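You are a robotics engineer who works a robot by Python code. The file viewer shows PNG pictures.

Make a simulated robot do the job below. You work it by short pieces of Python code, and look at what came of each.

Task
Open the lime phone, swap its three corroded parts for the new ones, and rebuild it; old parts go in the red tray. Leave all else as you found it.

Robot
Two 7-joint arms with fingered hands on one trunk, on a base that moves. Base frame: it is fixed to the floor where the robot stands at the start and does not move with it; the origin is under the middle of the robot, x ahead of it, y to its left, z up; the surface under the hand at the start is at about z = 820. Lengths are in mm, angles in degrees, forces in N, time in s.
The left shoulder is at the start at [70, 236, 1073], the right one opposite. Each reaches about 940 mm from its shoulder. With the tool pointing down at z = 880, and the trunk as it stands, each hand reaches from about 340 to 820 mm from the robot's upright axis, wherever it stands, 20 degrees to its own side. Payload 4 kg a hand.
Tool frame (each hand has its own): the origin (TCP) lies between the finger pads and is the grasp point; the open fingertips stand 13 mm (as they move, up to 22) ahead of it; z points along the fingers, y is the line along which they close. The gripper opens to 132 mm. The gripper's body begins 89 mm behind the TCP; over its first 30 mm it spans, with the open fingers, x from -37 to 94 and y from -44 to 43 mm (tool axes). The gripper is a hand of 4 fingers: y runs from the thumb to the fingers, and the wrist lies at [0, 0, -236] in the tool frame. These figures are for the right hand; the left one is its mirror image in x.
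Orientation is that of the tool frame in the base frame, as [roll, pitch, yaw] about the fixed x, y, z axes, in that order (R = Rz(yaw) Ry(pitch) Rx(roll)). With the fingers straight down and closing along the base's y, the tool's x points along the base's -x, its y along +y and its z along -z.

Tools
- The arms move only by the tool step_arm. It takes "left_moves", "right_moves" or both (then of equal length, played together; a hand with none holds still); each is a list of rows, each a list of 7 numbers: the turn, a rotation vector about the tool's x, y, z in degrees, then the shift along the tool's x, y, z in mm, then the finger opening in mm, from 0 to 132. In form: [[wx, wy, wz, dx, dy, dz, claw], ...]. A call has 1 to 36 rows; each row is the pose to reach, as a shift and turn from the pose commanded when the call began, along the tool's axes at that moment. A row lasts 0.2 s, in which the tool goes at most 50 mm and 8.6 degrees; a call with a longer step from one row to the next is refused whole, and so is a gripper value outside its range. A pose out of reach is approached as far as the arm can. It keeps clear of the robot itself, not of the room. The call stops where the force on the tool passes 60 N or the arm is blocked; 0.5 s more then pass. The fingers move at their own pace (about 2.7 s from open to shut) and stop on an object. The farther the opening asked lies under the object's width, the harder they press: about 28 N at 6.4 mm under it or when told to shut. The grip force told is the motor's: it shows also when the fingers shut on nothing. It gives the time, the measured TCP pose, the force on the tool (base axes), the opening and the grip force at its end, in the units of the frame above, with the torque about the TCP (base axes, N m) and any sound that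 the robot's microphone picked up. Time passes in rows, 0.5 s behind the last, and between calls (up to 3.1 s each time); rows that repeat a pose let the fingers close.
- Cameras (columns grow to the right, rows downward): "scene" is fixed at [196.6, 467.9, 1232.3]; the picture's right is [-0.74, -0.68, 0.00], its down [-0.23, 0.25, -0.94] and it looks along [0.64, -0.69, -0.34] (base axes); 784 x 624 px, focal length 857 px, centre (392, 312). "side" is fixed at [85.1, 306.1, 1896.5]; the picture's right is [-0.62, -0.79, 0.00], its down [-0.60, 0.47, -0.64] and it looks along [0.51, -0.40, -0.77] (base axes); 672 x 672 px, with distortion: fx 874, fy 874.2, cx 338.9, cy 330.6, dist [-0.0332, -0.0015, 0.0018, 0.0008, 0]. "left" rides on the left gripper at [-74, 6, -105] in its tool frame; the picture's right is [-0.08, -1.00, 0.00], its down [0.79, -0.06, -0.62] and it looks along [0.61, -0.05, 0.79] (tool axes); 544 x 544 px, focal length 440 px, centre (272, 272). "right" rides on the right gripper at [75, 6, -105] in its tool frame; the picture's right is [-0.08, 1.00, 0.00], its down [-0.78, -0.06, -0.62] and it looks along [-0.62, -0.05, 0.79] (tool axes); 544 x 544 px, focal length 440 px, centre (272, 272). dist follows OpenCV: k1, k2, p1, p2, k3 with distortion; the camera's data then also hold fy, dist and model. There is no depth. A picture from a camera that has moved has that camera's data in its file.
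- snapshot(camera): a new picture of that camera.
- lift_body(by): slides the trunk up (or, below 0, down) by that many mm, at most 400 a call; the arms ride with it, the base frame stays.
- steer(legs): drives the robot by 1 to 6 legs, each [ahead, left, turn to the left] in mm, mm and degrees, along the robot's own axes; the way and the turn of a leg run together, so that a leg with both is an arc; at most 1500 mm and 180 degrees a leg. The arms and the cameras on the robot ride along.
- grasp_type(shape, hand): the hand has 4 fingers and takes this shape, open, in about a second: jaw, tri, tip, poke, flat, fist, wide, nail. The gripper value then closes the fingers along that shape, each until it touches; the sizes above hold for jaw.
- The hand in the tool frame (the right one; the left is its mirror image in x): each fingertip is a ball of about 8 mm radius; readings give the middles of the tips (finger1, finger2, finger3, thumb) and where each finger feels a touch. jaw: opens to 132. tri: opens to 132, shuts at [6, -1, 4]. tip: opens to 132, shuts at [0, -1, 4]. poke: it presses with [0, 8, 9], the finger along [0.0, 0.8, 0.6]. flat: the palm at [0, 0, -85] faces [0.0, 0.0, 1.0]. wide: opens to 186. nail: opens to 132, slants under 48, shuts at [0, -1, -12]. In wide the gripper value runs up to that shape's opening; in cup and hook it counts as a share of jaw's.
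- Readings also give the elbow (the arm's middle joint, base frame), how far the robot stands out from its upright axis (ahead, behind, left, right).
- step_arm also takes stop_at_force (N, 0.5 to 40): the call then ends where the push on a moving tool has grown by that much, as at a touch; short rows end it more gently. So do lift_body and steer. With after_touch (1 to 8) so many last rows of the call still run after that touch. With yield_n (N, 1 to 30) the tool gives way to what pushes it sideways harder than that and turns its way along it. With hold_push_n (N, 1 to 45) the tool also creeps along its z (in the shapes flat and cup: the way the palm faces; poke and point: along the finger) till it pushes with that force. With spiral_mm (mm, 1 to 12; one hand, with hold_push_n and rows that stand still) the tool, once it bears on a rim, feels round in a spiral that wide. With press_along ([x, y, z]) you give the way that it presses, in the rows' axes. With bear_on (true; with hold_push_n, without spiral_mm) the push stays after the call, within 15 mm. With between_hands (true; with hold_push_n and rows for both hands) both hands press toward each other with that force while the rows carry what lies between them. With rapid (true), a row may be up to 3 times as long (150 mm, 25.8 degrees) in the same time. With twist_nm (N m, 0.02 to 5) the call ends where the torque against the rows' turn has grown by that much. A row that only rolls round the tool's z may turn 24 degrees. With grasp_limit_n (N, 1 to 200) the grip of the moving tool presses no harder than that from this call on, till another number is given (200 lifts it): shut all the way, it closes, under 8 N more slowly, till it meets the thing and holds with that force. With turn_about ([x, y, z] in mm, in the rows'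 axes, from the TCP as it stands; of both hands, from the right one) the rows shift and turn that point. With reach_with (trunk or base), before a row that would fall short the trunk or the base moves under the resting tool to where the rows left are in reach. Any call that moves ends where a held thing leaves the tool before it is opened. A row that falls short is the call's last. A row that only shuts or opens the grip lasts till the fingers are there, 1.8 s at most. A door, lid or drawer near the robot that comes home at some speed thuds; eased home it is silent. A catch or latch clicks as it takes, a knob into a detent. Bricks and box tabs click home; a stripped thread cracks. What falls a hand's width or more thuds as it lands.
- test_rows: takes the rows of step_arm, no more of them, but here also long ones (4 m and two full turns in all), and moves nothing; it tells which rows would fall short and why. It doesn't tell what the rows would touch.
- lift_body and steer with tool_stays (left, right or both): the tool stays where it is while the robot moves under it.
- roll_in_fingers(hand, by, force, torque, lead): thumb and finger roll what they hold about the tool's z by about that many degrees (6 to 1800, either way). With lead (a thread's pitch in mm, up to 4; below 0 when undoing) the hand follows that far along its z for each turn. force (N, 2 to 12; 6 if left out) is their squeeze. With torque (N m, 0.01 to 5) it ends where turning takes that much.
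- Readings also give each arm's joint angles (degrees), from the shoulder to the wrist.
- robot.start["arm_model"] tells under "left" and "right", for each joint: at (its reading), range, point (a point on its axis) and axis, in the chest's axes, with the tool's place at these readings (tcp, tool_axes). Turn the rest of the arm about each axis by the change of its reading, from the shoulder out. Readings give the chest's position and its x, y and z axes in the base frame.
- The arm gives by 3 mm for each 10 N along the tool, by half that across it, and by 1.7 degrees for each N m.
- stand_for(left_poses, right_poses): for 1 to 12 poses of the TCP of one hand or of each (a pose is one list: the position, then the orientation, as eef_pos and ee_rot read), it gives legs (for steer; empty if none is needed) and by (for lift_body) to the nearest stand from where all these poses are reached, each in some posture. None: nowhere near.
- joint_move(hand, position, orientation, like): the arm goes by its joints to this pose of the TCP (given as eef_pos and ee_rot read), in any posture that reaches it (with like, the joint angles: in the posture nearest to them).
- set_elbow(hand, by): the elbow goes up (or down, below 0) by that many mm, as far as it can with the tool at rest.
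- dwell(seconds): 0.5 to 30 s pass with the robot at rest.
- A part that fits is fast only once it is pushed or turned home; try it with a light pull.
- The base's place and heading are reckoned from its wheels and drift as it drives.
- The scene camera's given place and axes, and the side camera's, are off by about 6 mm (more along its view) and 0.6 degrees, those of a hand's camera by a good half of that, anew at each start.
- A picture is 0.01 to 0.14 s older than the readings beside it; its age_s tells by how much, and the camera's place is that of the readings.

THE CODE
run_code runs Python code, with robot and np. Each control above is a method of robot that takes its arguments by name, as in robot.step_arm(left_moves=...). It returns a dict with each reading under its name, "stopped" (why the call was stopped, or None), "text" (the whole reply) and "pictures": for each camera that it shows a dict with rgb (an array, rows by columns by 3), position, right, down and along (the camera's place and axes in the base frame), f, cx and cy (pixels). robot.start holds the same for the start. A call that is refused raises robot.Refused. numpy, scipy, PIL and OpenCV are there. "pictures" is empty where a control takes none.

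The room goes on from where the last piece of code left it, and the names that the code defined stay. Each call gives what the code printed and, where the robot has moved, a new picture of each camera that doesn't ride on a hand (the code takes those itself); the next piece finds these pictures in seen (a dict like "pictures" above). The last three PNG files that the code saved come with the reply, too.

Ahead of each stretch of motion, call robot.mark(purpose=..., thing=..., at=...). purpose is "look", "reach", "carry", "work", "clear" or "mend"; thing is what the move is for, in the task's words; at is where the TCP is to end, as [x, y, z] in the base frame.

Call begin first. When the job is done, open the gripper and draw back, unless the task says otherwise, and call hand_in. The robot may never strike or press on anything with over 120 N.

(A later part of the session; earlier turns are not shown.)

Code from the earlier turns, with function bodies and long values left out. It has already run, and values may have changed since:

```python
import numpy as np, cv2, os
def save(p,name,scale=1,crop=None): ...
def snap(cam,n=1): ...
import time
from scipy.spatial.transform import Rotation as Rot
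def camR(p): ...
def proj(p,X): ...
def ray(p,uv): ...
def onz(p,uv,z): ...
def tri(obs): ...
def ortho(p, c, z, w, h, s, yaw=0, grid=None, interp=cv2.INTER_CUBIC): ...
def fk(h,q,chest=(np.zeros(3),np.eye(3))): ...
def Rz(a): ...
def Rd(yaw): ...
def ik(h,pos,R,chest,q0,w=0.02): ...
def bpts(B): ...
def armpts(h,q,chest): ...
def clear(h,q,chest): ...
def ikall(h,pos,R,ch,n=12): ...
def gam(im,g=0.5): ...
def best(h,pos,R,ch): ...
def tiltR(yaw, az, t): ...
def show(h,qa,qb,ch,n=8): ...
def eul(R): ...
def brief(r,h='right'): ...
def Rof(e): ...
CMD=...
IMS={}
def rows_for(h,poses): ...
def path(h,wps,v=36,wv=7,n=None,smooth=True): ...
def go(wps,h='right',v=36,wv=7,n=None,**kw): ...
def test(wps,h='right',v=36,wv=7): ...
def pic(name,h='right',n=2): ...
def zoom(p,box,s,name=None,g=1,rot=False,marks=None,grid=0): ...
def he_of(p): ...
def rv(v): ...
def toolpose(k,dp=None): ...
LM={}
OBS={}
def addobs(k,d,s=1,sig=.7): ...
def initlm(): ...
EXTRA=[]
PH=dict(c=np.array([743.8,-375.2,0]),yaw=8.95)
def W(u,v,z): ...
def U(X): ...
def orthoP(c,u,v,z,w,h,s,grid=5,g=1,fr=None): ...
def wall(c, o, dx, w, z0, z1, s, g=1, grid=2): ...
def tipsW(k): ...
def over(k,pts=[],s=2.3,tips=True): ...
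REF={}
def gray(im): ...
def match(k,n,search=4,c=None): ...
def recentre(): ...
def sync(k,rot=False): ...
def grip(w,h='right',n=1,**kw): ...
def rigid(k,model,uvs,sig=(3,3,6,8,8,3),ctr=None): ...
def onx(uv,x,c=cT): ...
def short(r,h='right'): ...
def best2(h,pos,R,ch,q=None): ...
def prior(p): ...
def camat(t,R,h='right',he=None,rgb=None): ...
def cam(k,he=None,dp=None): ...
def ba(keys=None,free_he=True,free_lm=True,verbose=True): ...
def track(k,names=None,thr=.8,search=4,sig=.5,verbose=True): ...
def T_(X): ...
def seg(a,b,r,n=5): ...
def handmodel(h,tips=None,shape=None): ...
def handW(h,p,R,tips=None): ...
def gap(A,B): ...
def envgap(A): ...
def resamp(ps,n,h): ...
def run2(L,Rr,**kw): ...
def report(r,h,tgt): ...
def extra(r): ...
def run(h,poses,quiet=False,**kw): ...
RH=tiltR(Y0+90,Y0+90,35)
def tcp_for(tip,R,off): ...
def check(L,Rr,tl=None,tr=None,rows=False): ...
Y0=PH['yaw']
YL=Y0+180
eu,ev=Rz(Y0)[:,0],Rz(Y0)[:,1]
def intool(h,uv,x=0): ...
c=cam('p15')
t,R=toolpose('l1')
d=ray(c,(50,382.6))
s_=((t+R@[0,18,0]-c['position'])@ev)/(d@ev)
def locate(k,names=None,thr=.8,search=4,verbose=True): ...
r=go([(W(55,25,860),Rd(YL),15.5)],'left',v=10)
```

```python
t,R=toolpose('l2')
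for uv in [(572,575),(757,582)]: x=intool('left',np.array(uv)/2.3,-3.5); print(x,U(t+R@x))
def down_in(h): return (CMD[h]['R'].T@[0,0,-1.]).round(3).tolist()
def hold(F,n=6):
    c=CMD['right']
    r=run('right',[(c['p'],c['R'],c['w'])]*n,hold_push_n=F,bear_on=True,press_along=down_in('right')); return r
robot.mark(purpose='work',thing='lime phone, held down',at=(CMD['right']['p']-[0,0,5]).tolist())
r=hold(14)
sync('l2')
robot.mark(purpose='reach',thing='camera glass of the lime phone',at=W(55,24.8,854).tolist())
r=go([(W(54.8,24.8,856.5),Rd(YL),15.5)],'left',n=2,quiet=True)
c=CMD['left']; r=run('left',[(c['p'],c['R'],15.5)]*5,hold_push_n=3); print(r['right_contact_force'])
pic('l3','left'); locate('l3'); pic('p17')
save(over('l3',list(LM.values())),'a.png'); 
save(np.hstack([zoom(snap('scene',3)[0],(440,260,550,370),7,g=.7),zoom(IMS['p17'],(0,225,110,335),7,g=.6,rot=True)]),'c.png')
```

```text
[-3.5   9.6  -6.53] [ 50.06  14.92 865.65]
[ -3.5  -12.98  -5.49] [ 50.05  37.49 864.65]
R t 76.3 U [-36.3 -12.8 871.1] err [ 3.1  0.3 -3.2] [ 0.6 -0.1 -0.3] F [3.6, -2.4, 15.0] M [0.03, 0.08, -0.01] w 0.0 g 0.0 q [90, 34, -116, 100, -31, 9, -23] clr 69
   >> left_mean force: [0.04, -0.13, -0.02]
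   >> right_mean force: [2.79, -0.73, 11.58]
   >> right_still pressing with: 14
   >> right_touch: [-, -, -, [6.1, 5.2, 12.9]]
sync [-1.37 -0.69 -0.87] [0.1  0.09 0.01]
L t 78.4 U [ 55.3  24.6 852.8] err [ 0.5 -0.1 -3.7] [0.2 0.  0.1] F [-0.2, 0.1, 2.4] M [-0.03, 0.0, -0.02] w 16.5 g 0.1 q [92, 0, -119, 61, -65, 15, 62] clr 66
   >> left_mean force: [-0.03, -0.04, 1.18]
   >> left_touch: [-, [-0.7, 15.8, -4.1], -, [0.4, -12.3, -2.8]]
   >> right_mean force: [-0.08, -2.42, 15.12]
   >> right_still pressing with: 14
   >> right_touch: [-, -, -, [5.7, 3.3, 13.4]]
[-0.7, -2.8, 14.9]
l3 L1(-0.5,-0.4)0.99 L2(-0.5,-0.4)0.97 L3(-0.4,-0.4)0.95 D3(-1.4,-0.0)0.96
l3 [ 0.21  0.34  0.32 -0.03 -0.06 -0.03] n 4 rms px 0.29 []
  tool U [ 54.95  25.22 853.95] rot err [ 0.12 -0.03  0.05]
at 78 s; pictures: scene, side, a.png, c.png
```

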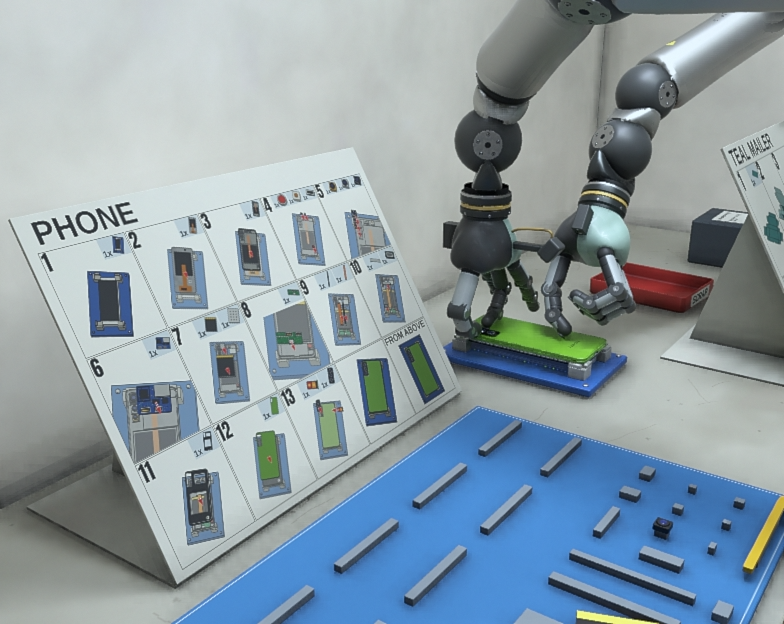

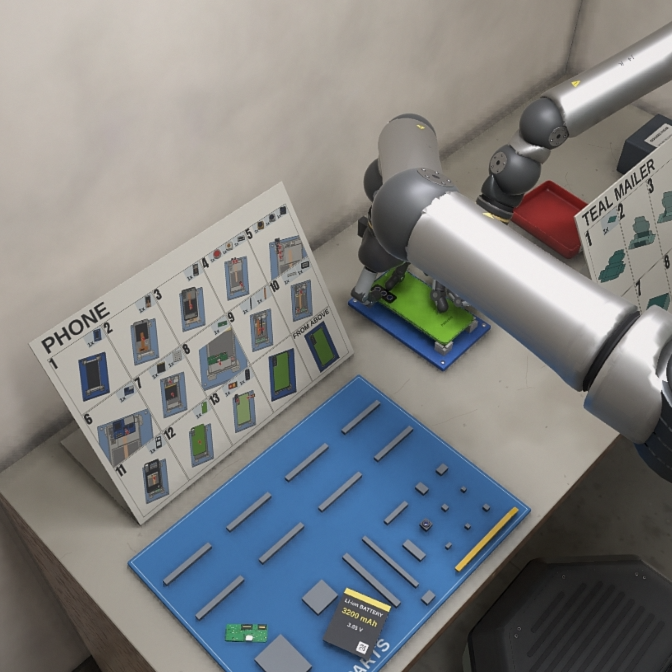

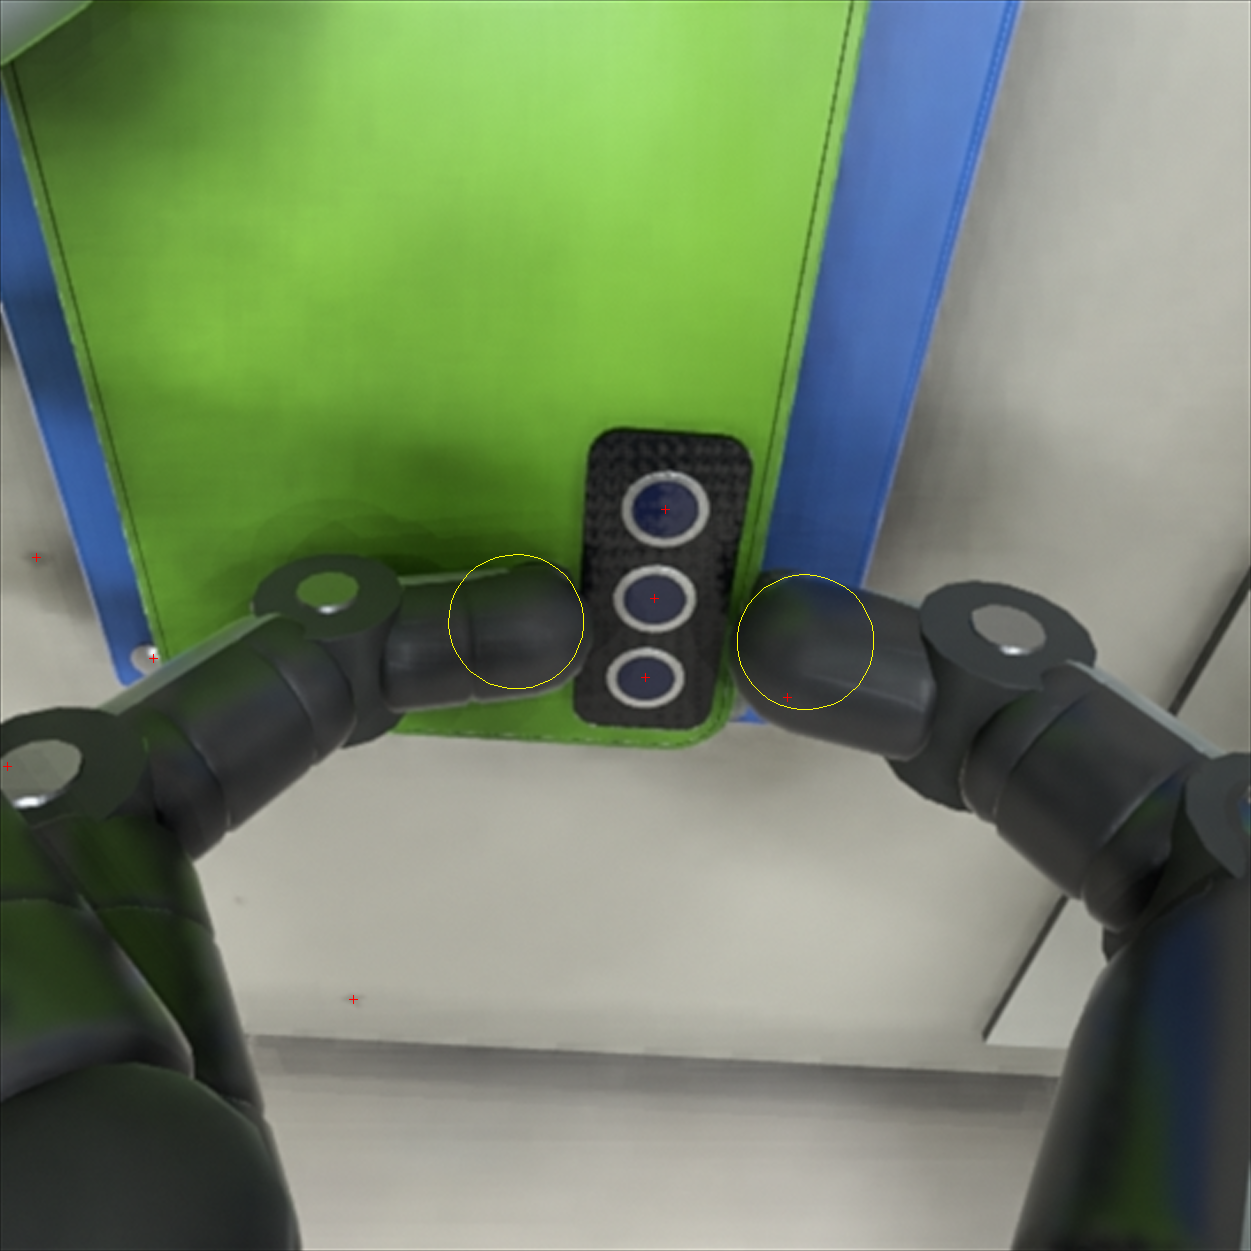

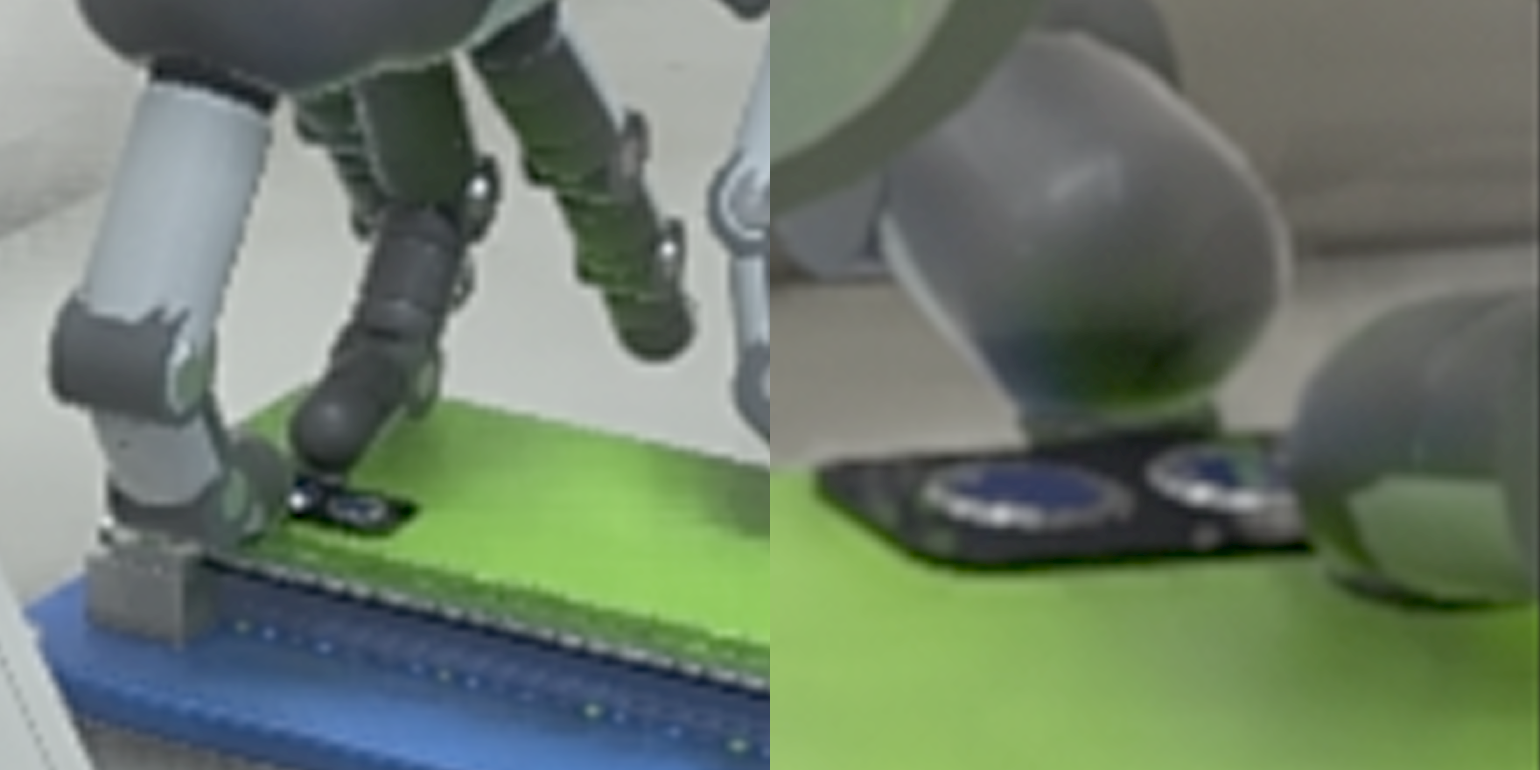

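```python
def short(r,h='left'):
    t=[ln for ln in r['text'].split('\n') if ln.startswith((h+'_touch',h+'_mean')) or not ln.startswith(('left','right','t:','trunk','robot x','stands','chest'))]
    o='right' if h=='left' else 'left'
    print('U',U(r[h+'_eef_pos']).round(1),'F',r[h+'_contact_force'],'w',r[h+'_width'],'g',r[h+'_gripper_force'],'oF',r[o+'_contact_force'][2],t)
robot.mark(purpose='reach',thing='camera glass of the lime phone',at=W(55,25,854).tolist())
c=CMD['left']; r=run('left',[(c['p'],c['R'],0)]*4,hold_push_n=3,grasp_limit_n=8,quiet=True); short(r); print(r['left_fingertips'])
pic('l4','left'); locate('l4'); pic('p18')
save(zoom(IMS['l4'],(190,170,390,340),6,g=.7),'a.png'); save(zoom(IMS['p18'],(0,225,110,335),7,g=.6,rot=True),'b.png')
```

```text
U [ 55.4  24.7 852.7] F [-0.5, 0.6, 3.8] w 14.5 g 7.7 oF 13.5 ['left_mean force: [-0.3, -0.12, 2.91]', 'left_touch: [-, [-0.2, 11.1, -3.7], -, [-1.1, -10.2, -3.2]]', 'heard: pop']
[[-23.0, 84.0, 1.7], [0.1, 15.4, -10.6], [22.8, 84.0, 1.1], [0.0, -17.3, -12.5]]
l4 L1(-0.5,0.2)0.98 L2(-0.5,0.2)0.97 L3(-0.4,0.2)0.94 D3(-1.3,0.1)0.96
l4 [ 0.39 -0.16  0.2  -0.01 -0.06  0.06] n 4 rms px 0.22 []
  tool U [ 55.16  24.78 853.73] rot err [ 0.14 -0.03  0.14]
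at 80 s; pictures: scene, side, a.png, b.png
```

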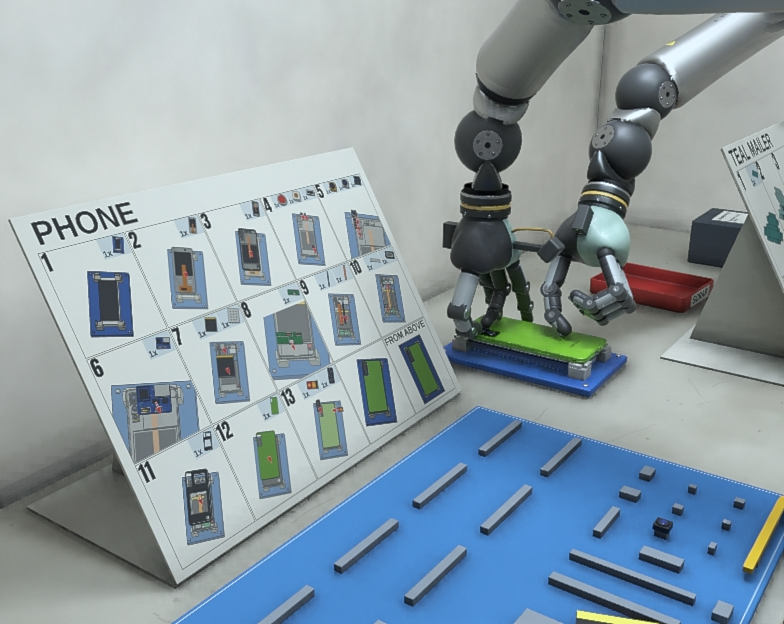

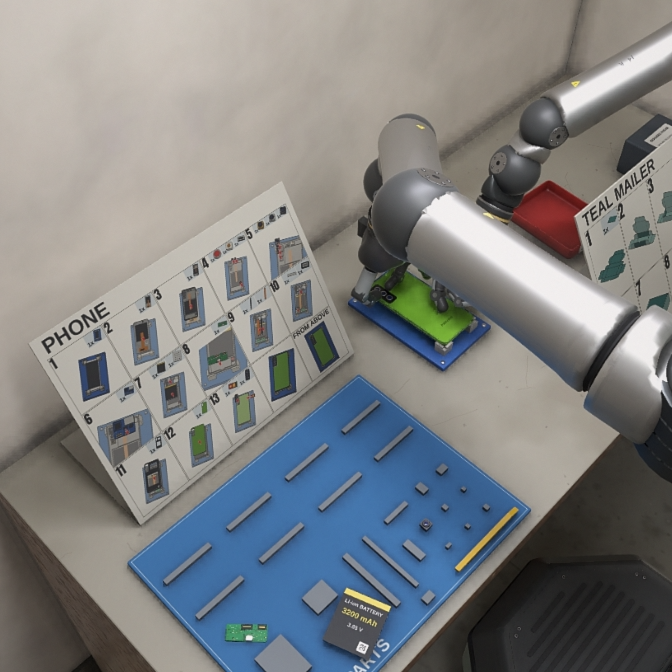

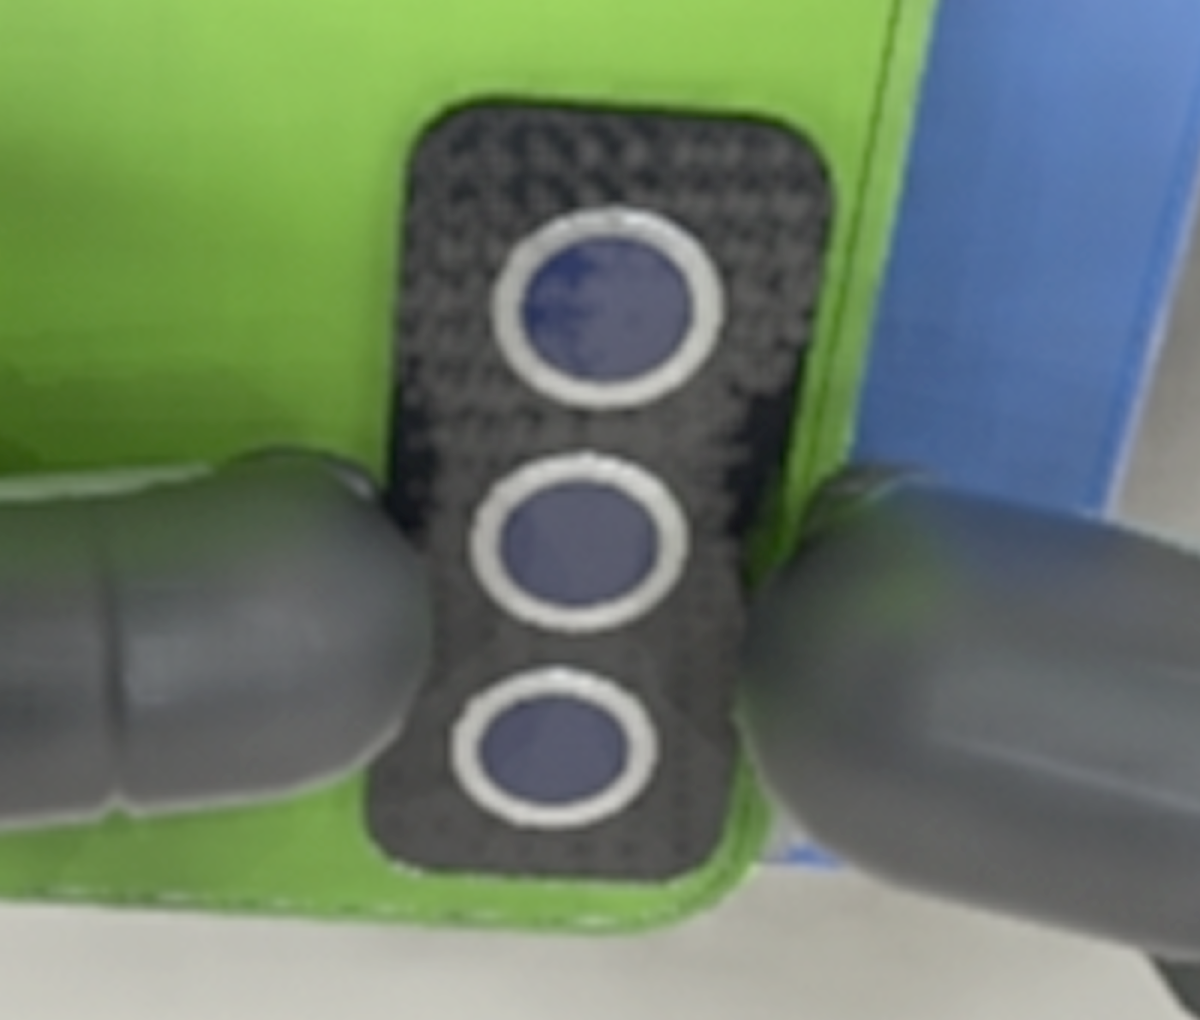

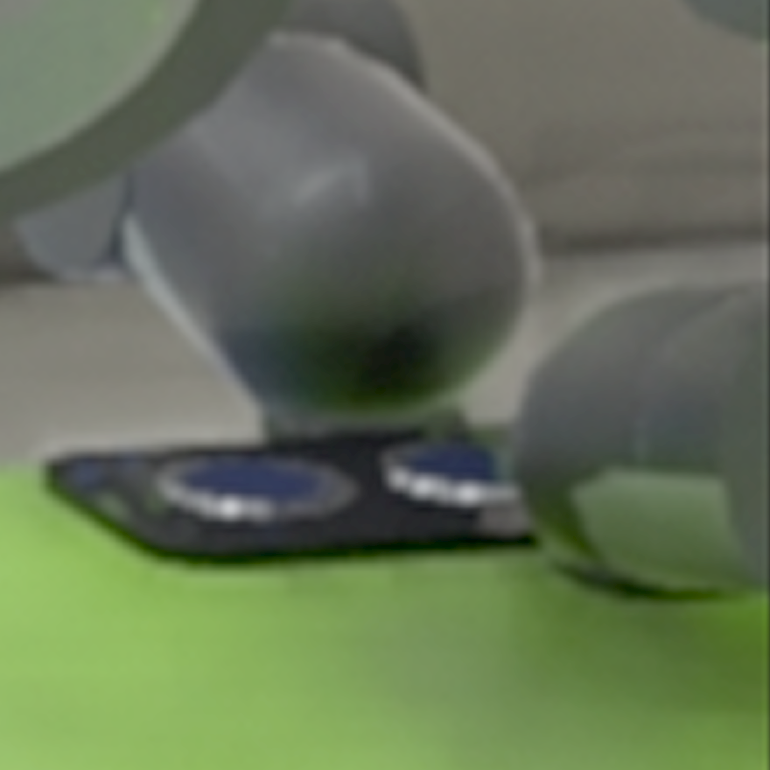

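```python
sync('l4')
robot.mark(purpose='carry',thing='camera glass of the lime phone',at=W(55,25,862).tolist())
c=CMD['left']; r=go([(c['p']+[0,0,9],None,0)],'left',n=5,quiet=True,stop_at_force=12); short(r); print(r['left_fingertips'])
pic('l5','left'); pic('p19')
save(over('l5',list(LM.values())),'a.png'); save(np.hstack([zoom(snap('scene',3)[0],(440,260,550,370),7,g=.7),zoom(IMS['p19'],(0,225,110,335),7,g=.6,rot=True)]),'c.png')
```

```text
sync [-0.27  0.07  1.03] [ 0.14 -0.03  0.14]
U [ 55.1  25.3 861.9] F [0.4, 0.1, -0.2] w 12.3 g 7.6 oF 14.1 ['left_touch: [-, [-0.2, 8.7, -4.4], -, [0.5, -10.4, -4.4]]']
[[-23.0, 78.4, 3.8], [0.0, 13.8, -10.7], [21.9, 77.9, 4.0], [-0.2, -15.7, -12.1]]
at 82 s; pictures: scene, side, a.png, c.png
```

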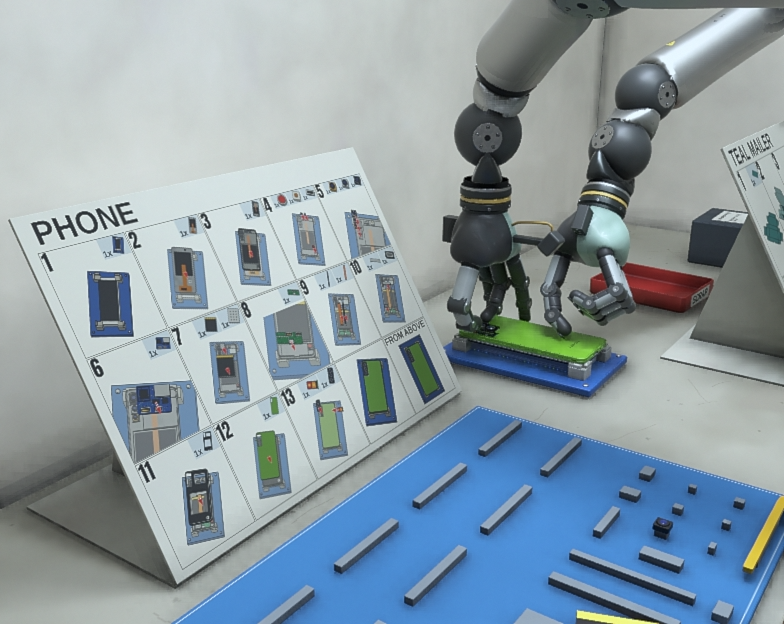

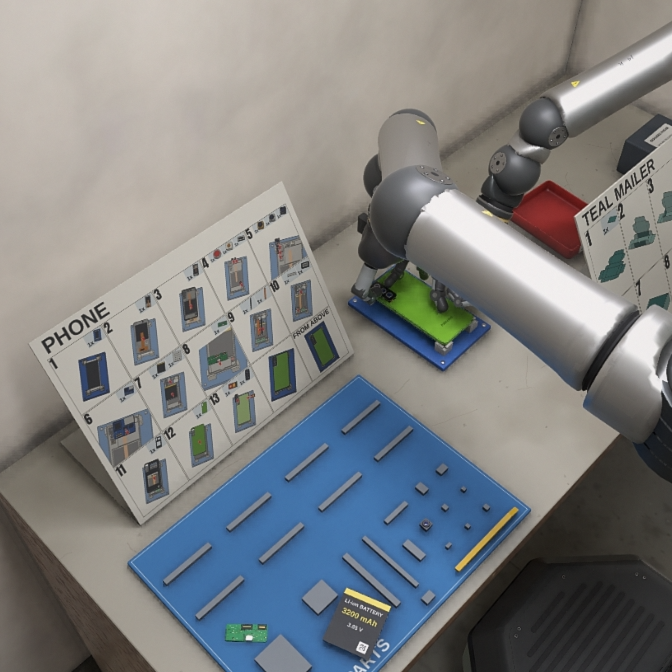

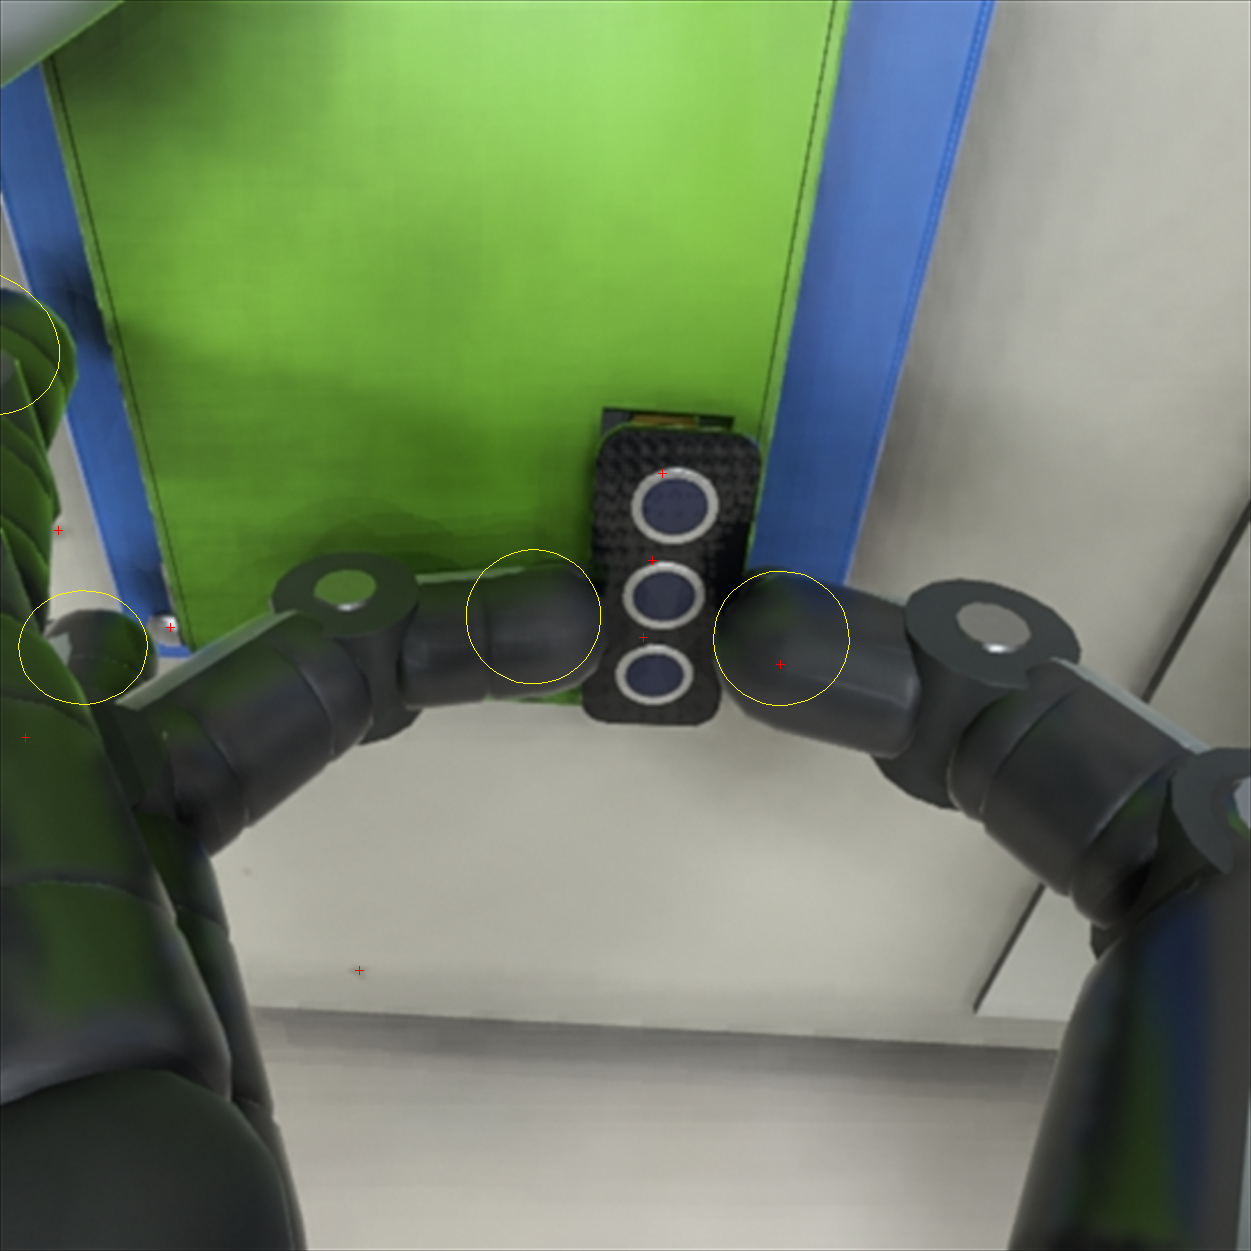

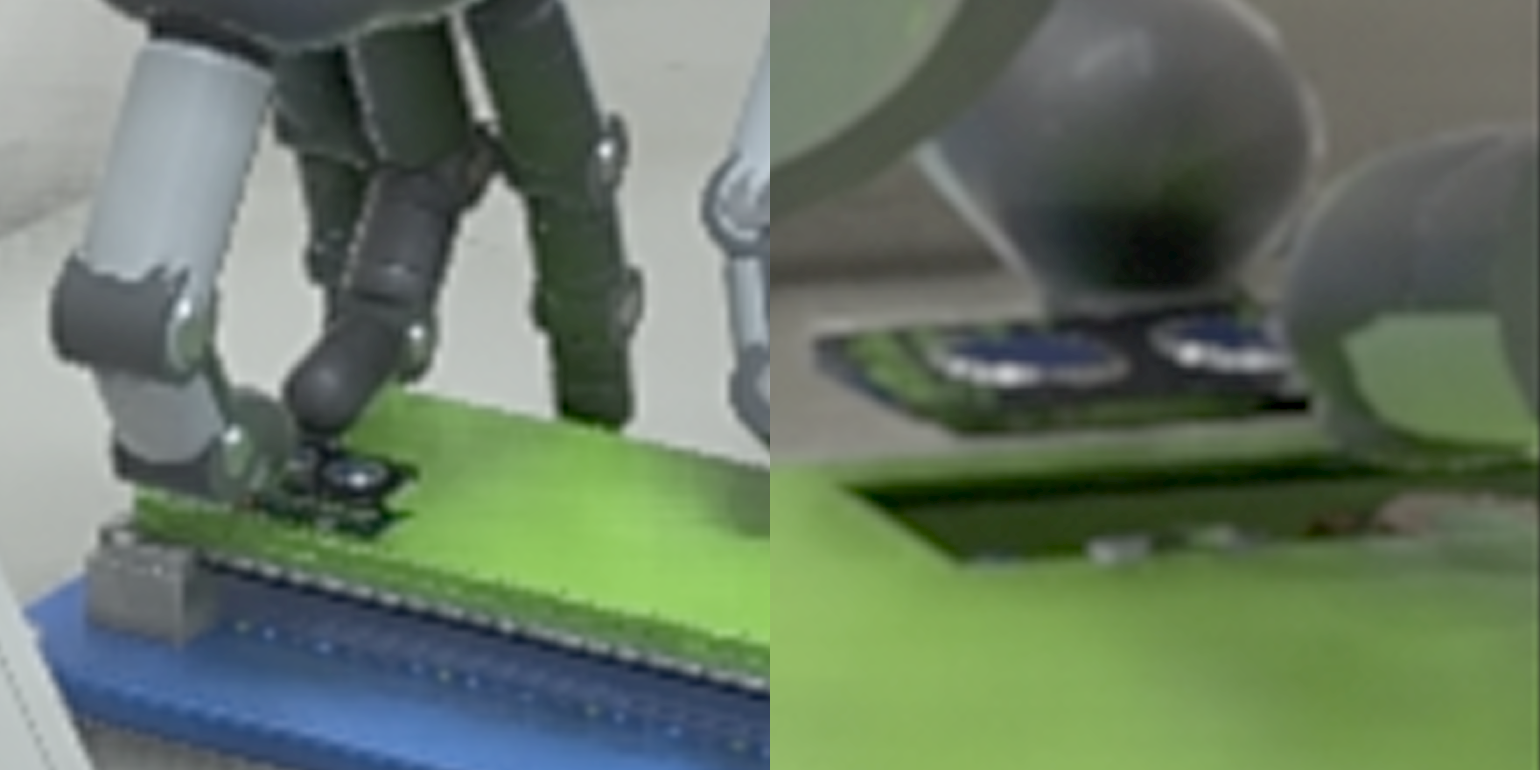

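```python
robot.mark(purpose='carry',thing='camera glass of the lime phone',at=W(-160,95,818).tolist())
Lp=path('left',[(W(55,27,895),Rd(YL),0),(W(52,62,930),Rd(YL),0)],v=22)
Rp=path('right',[(CMD['right']['p']+[0,0,10]-4*ev,RH)],n=3)
if check(Lp,Rp):
    r=run2(Lp,Rp,grasp_limit_n=3.5); print(r['left_fingertips'])
    pic('l6','left',3); locate('l6',['S3','S4','D2','D3','D4']); save(over('l6',list(LM.values())),'a.png')
    save(orthoP(cam('l6'),56,22,856.5,40,60,20,5,.7),'b.png')
```

```text
rows 6 hand gap min 8 end 17 env L 38 R 96
L t 83.4 U [ 54.3  62.9 929.3] err [ 2.2  1.2 -0.7] [0.1 0.  0.1] F [-0.2, -0.1, -0.1] M [0.0, 0.0, -0.03] w 12.4 g 3.7 q [100, 8, -114, 71, -71, 16, 62] clr 56
R t 83.4 U [-38.  -17.2 875.9] err [-1.6 -0.6 -5.2] [ 0.2  0.3 -0.2] F [0.3, -0.2, -0.1] M [0.0, 0.0, 0.0] w 0.0 g 0.0 q [90, 35, -116, 101, -32, 9, -22] clr 72
   >> left_touch: [-, [0.0, 8.8, -3.9], -, [0.1, -10.0, -3.4]]
[[-22.5, 88.8, -0.7], [0.0, 13.8, -10.7], [22.9, 87.6, -0.8], [-0.2, -15.7, -12.1]]
l6 
no obs
no obs
  tool U [ 53.24  62.77 930.05] rot err [0.1  0.06 0.05]
at 83 s; pictures: scene, side, a.png, b.png
```

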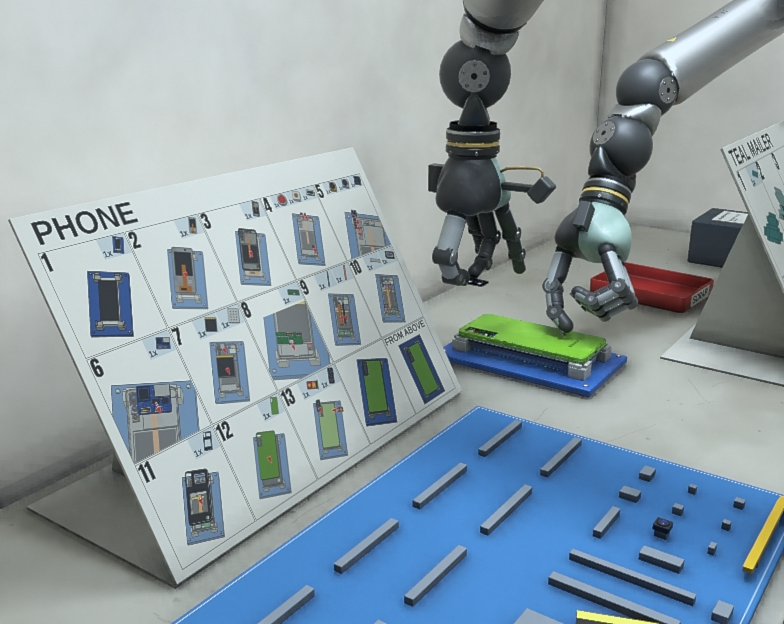

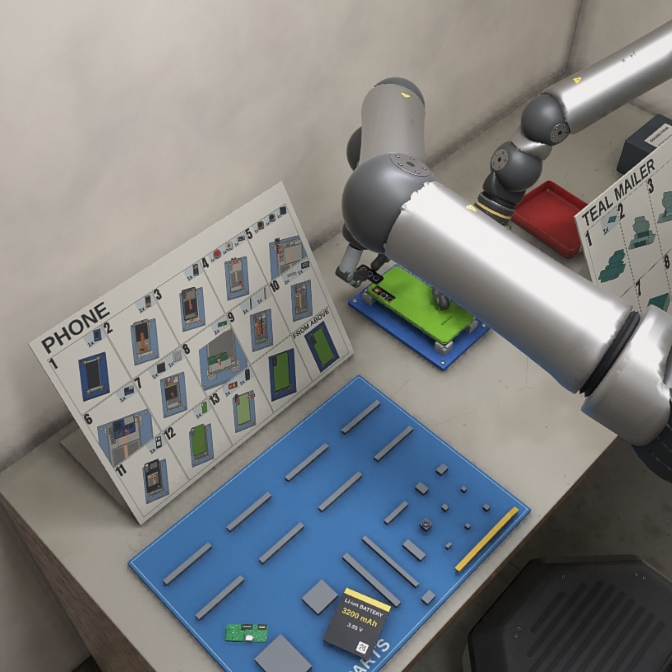

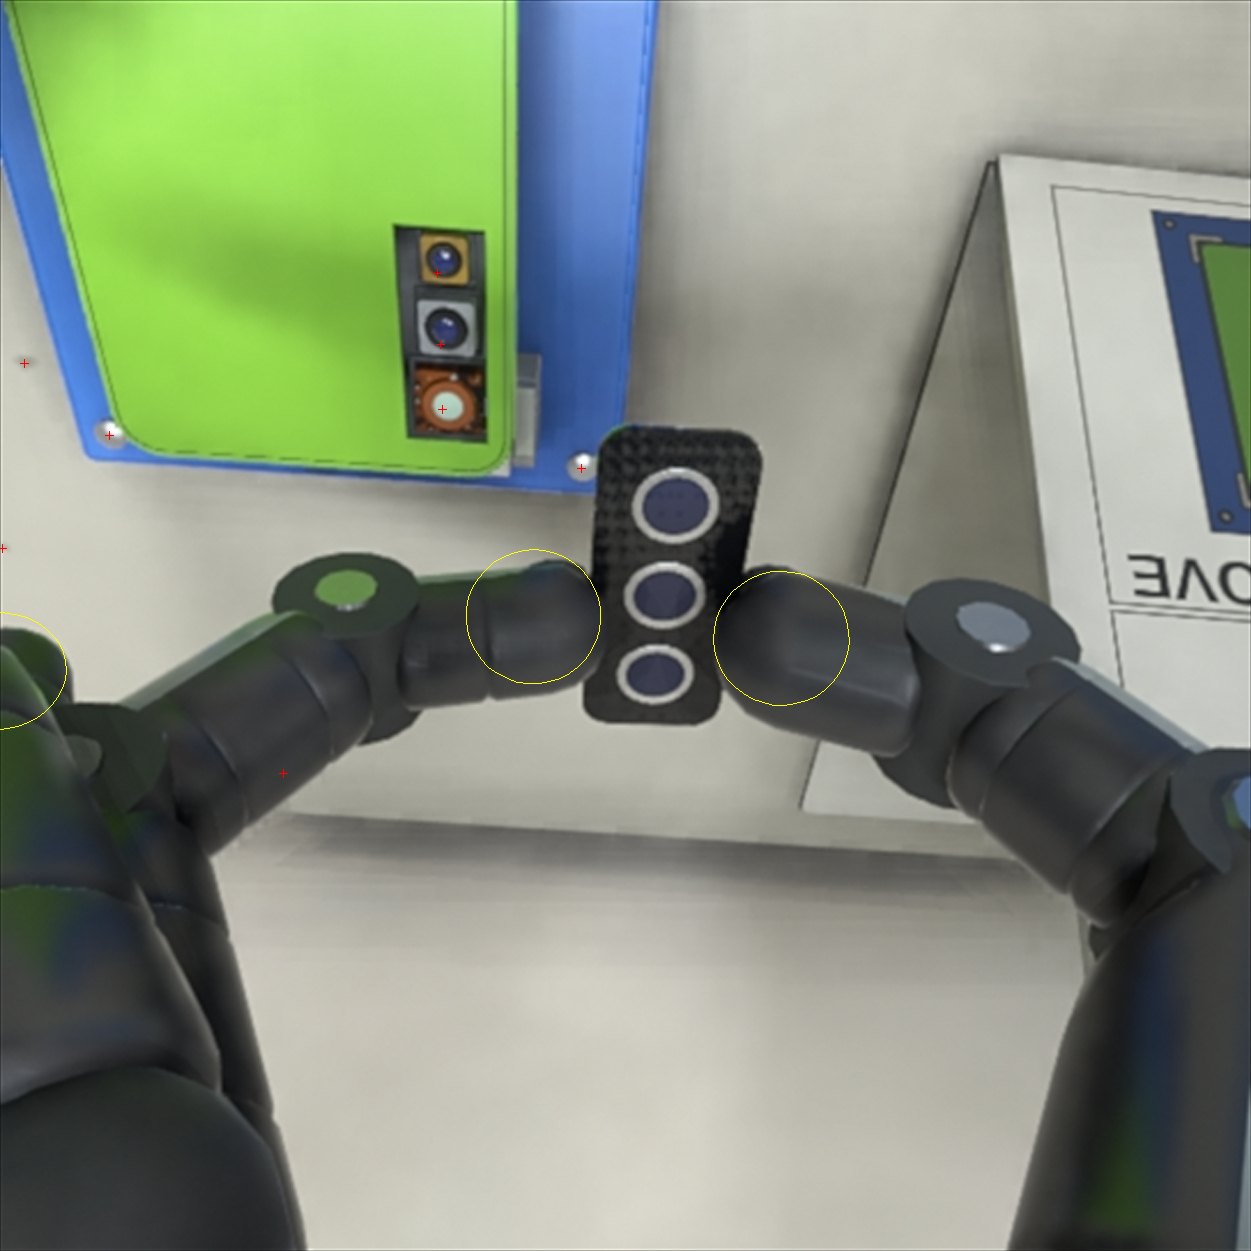

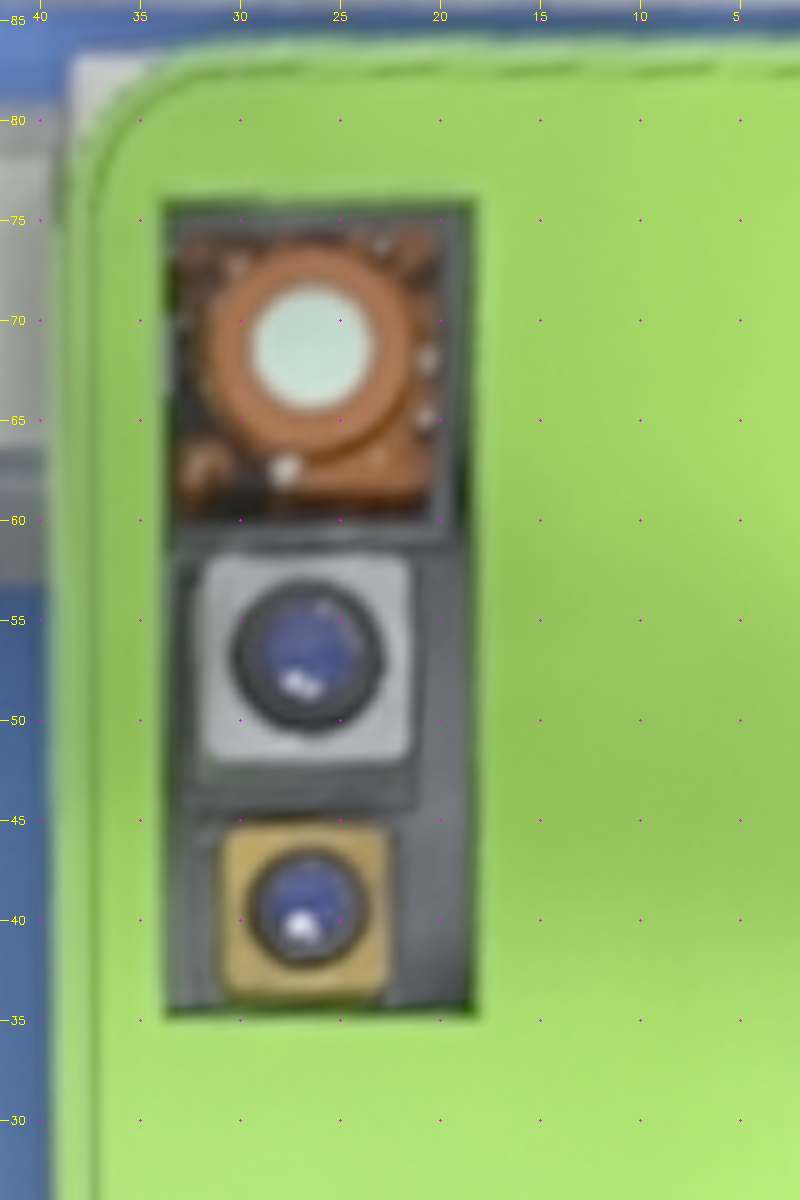

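```python
for n in('L1','L2','L3','T'): REF.pop(n,None)
addobs('l6',dict(S3=(583,466),S4=(111,433),D2=(26,362)),2.3,.8); ba(['l6'],False,False)
Lp=path('left',[(W(30,95,945),Rd(YL),0),(W(-40,125,940),Rd(YL),0),(W(-140,105,880),Rd(YL),0),(W(-160,95,836),Rd(YL),0)],v=28)
if check(Lp,[],rows=True):
    r=run('left',Lp); print(r['left_fingertips'])
    pic('l7','left'); save(over('l7',list(LM.values())),'a.png')
```

```text
l6 [ 0.29 -0.11  0.25 -0.02 -0.03 -0.01] n 3 rms px 0.25 []
rows 13 hand gap min 14 end 60 env L 42 R 96
['every row is in reach']
L t 86.3 U [-159.8   94.9  835.2] err [ 0.2 -0.  -0.8] [0.2 0.  0.1] F [-0.4, -0.7, 0.1] M [-0.03, -0.01, 0.01] w 12.9 g 3.1 q [92, 23, -116, 118, -66, -9, 91] clr 147
   >> left_touch: [-, [-0.3, 9.1, -3.7], -, [-0.3, -9.7, -2.9]]
[[-22.5, 88.8, -0.7], [0.0, 13.8, -10.7], [22.9, 87.6, -0.8], [-0.2, -15.7, -12.1]]
at 86 s; pictures: scene, side, a.png
```

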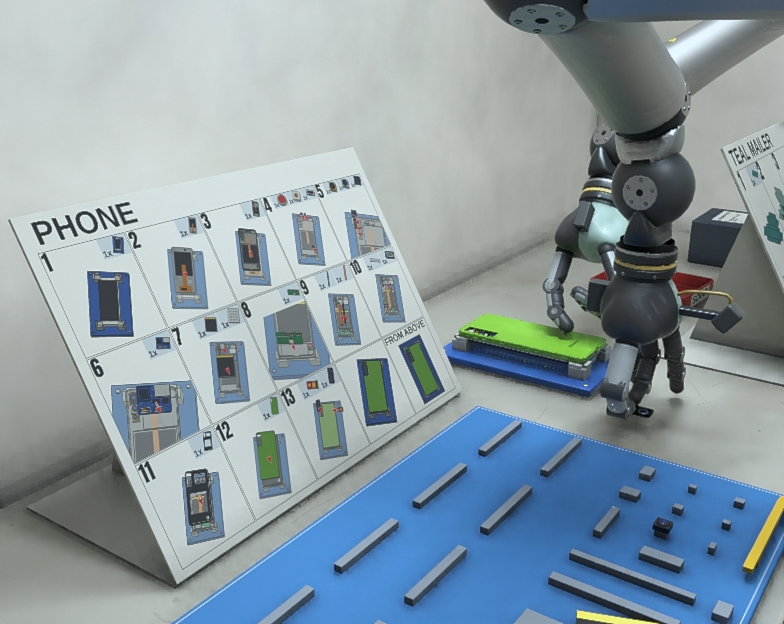

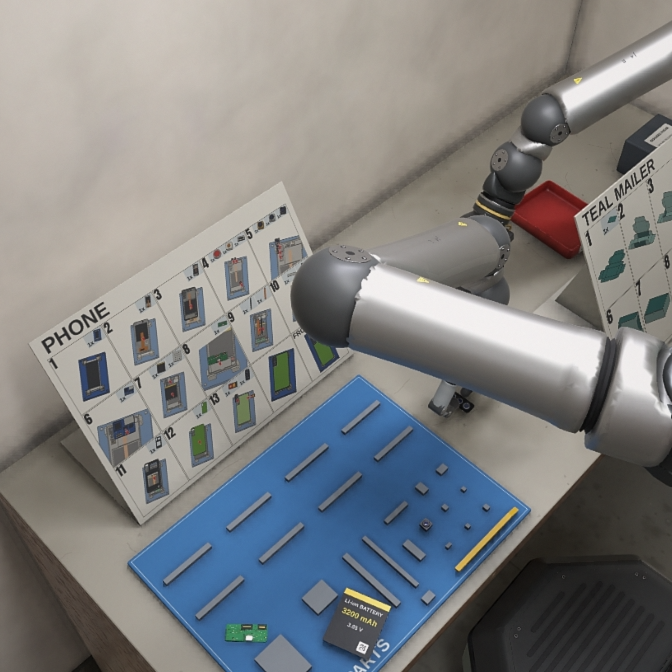

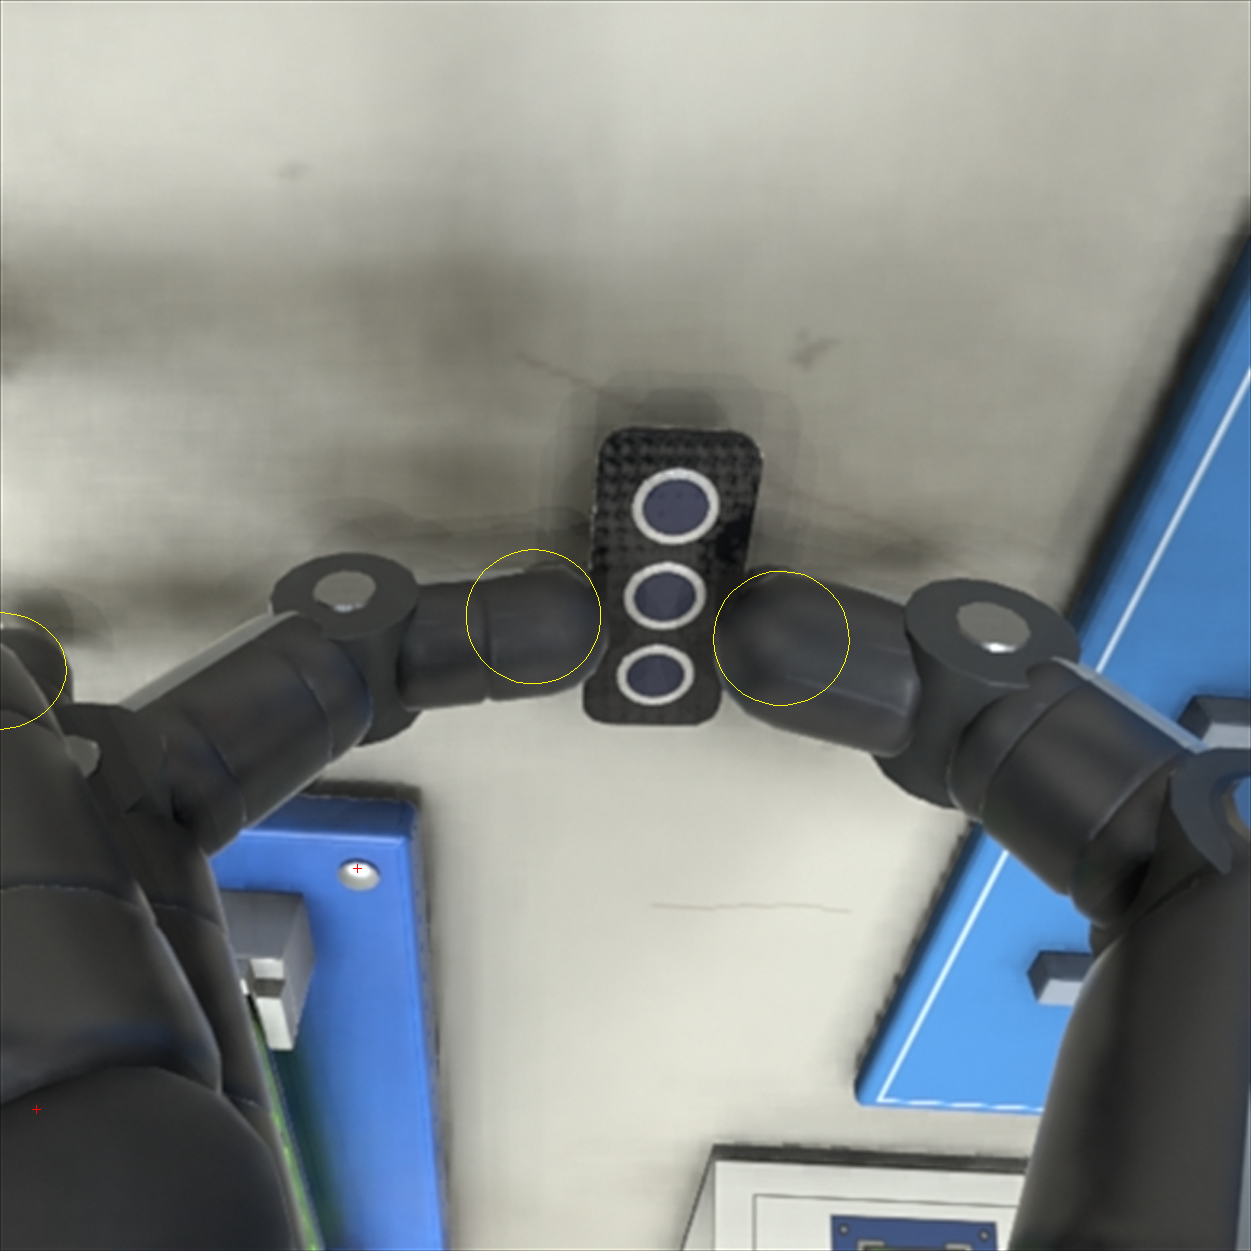

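```python
r=go([(W(-160,95,817.5),Rd(YL),0)],'left',n=7,stop_at_force=9); print(r['left_fingertips'])
pic('l8','left'); save(over('l8',list(LM.values())),'a.png'); save(zoom(snap('scene',2)[0],(590,350,710,450),8,g=.7),'b.png')
```

```text
L t 88.3 U [-161.6   95.   823.7] err [-1.6 -0.2  6.2] [-0.7 -0.3  0.1] F [-0.5, 1.4, 2.1] M [-0.3, -0.05, 0.08] w 12.9 g 3.9 q [91, 24, -117, 117, -64, -11, 89] clr 150
   >> left_touch: [[-23.3, 88.4, 5.6], [-0.1, 9.5, -4.3], [22.5, 88.7, 4.3], [-0.3, -10.3, -2.6]]
   >> stopped in row 7 (left hand): the force on the tool changed by as much as was asked; the commanded pose now lies on the row's line, as far along as the tool got
[[-23.6, 89.0, -2.4], [0.0, 13.8, -10.7], [23.1, 89.1, -2.8], [-0.2, -15.7, -12.1]]
at 88 s; pictures: scene, side, a.png, b.png
```

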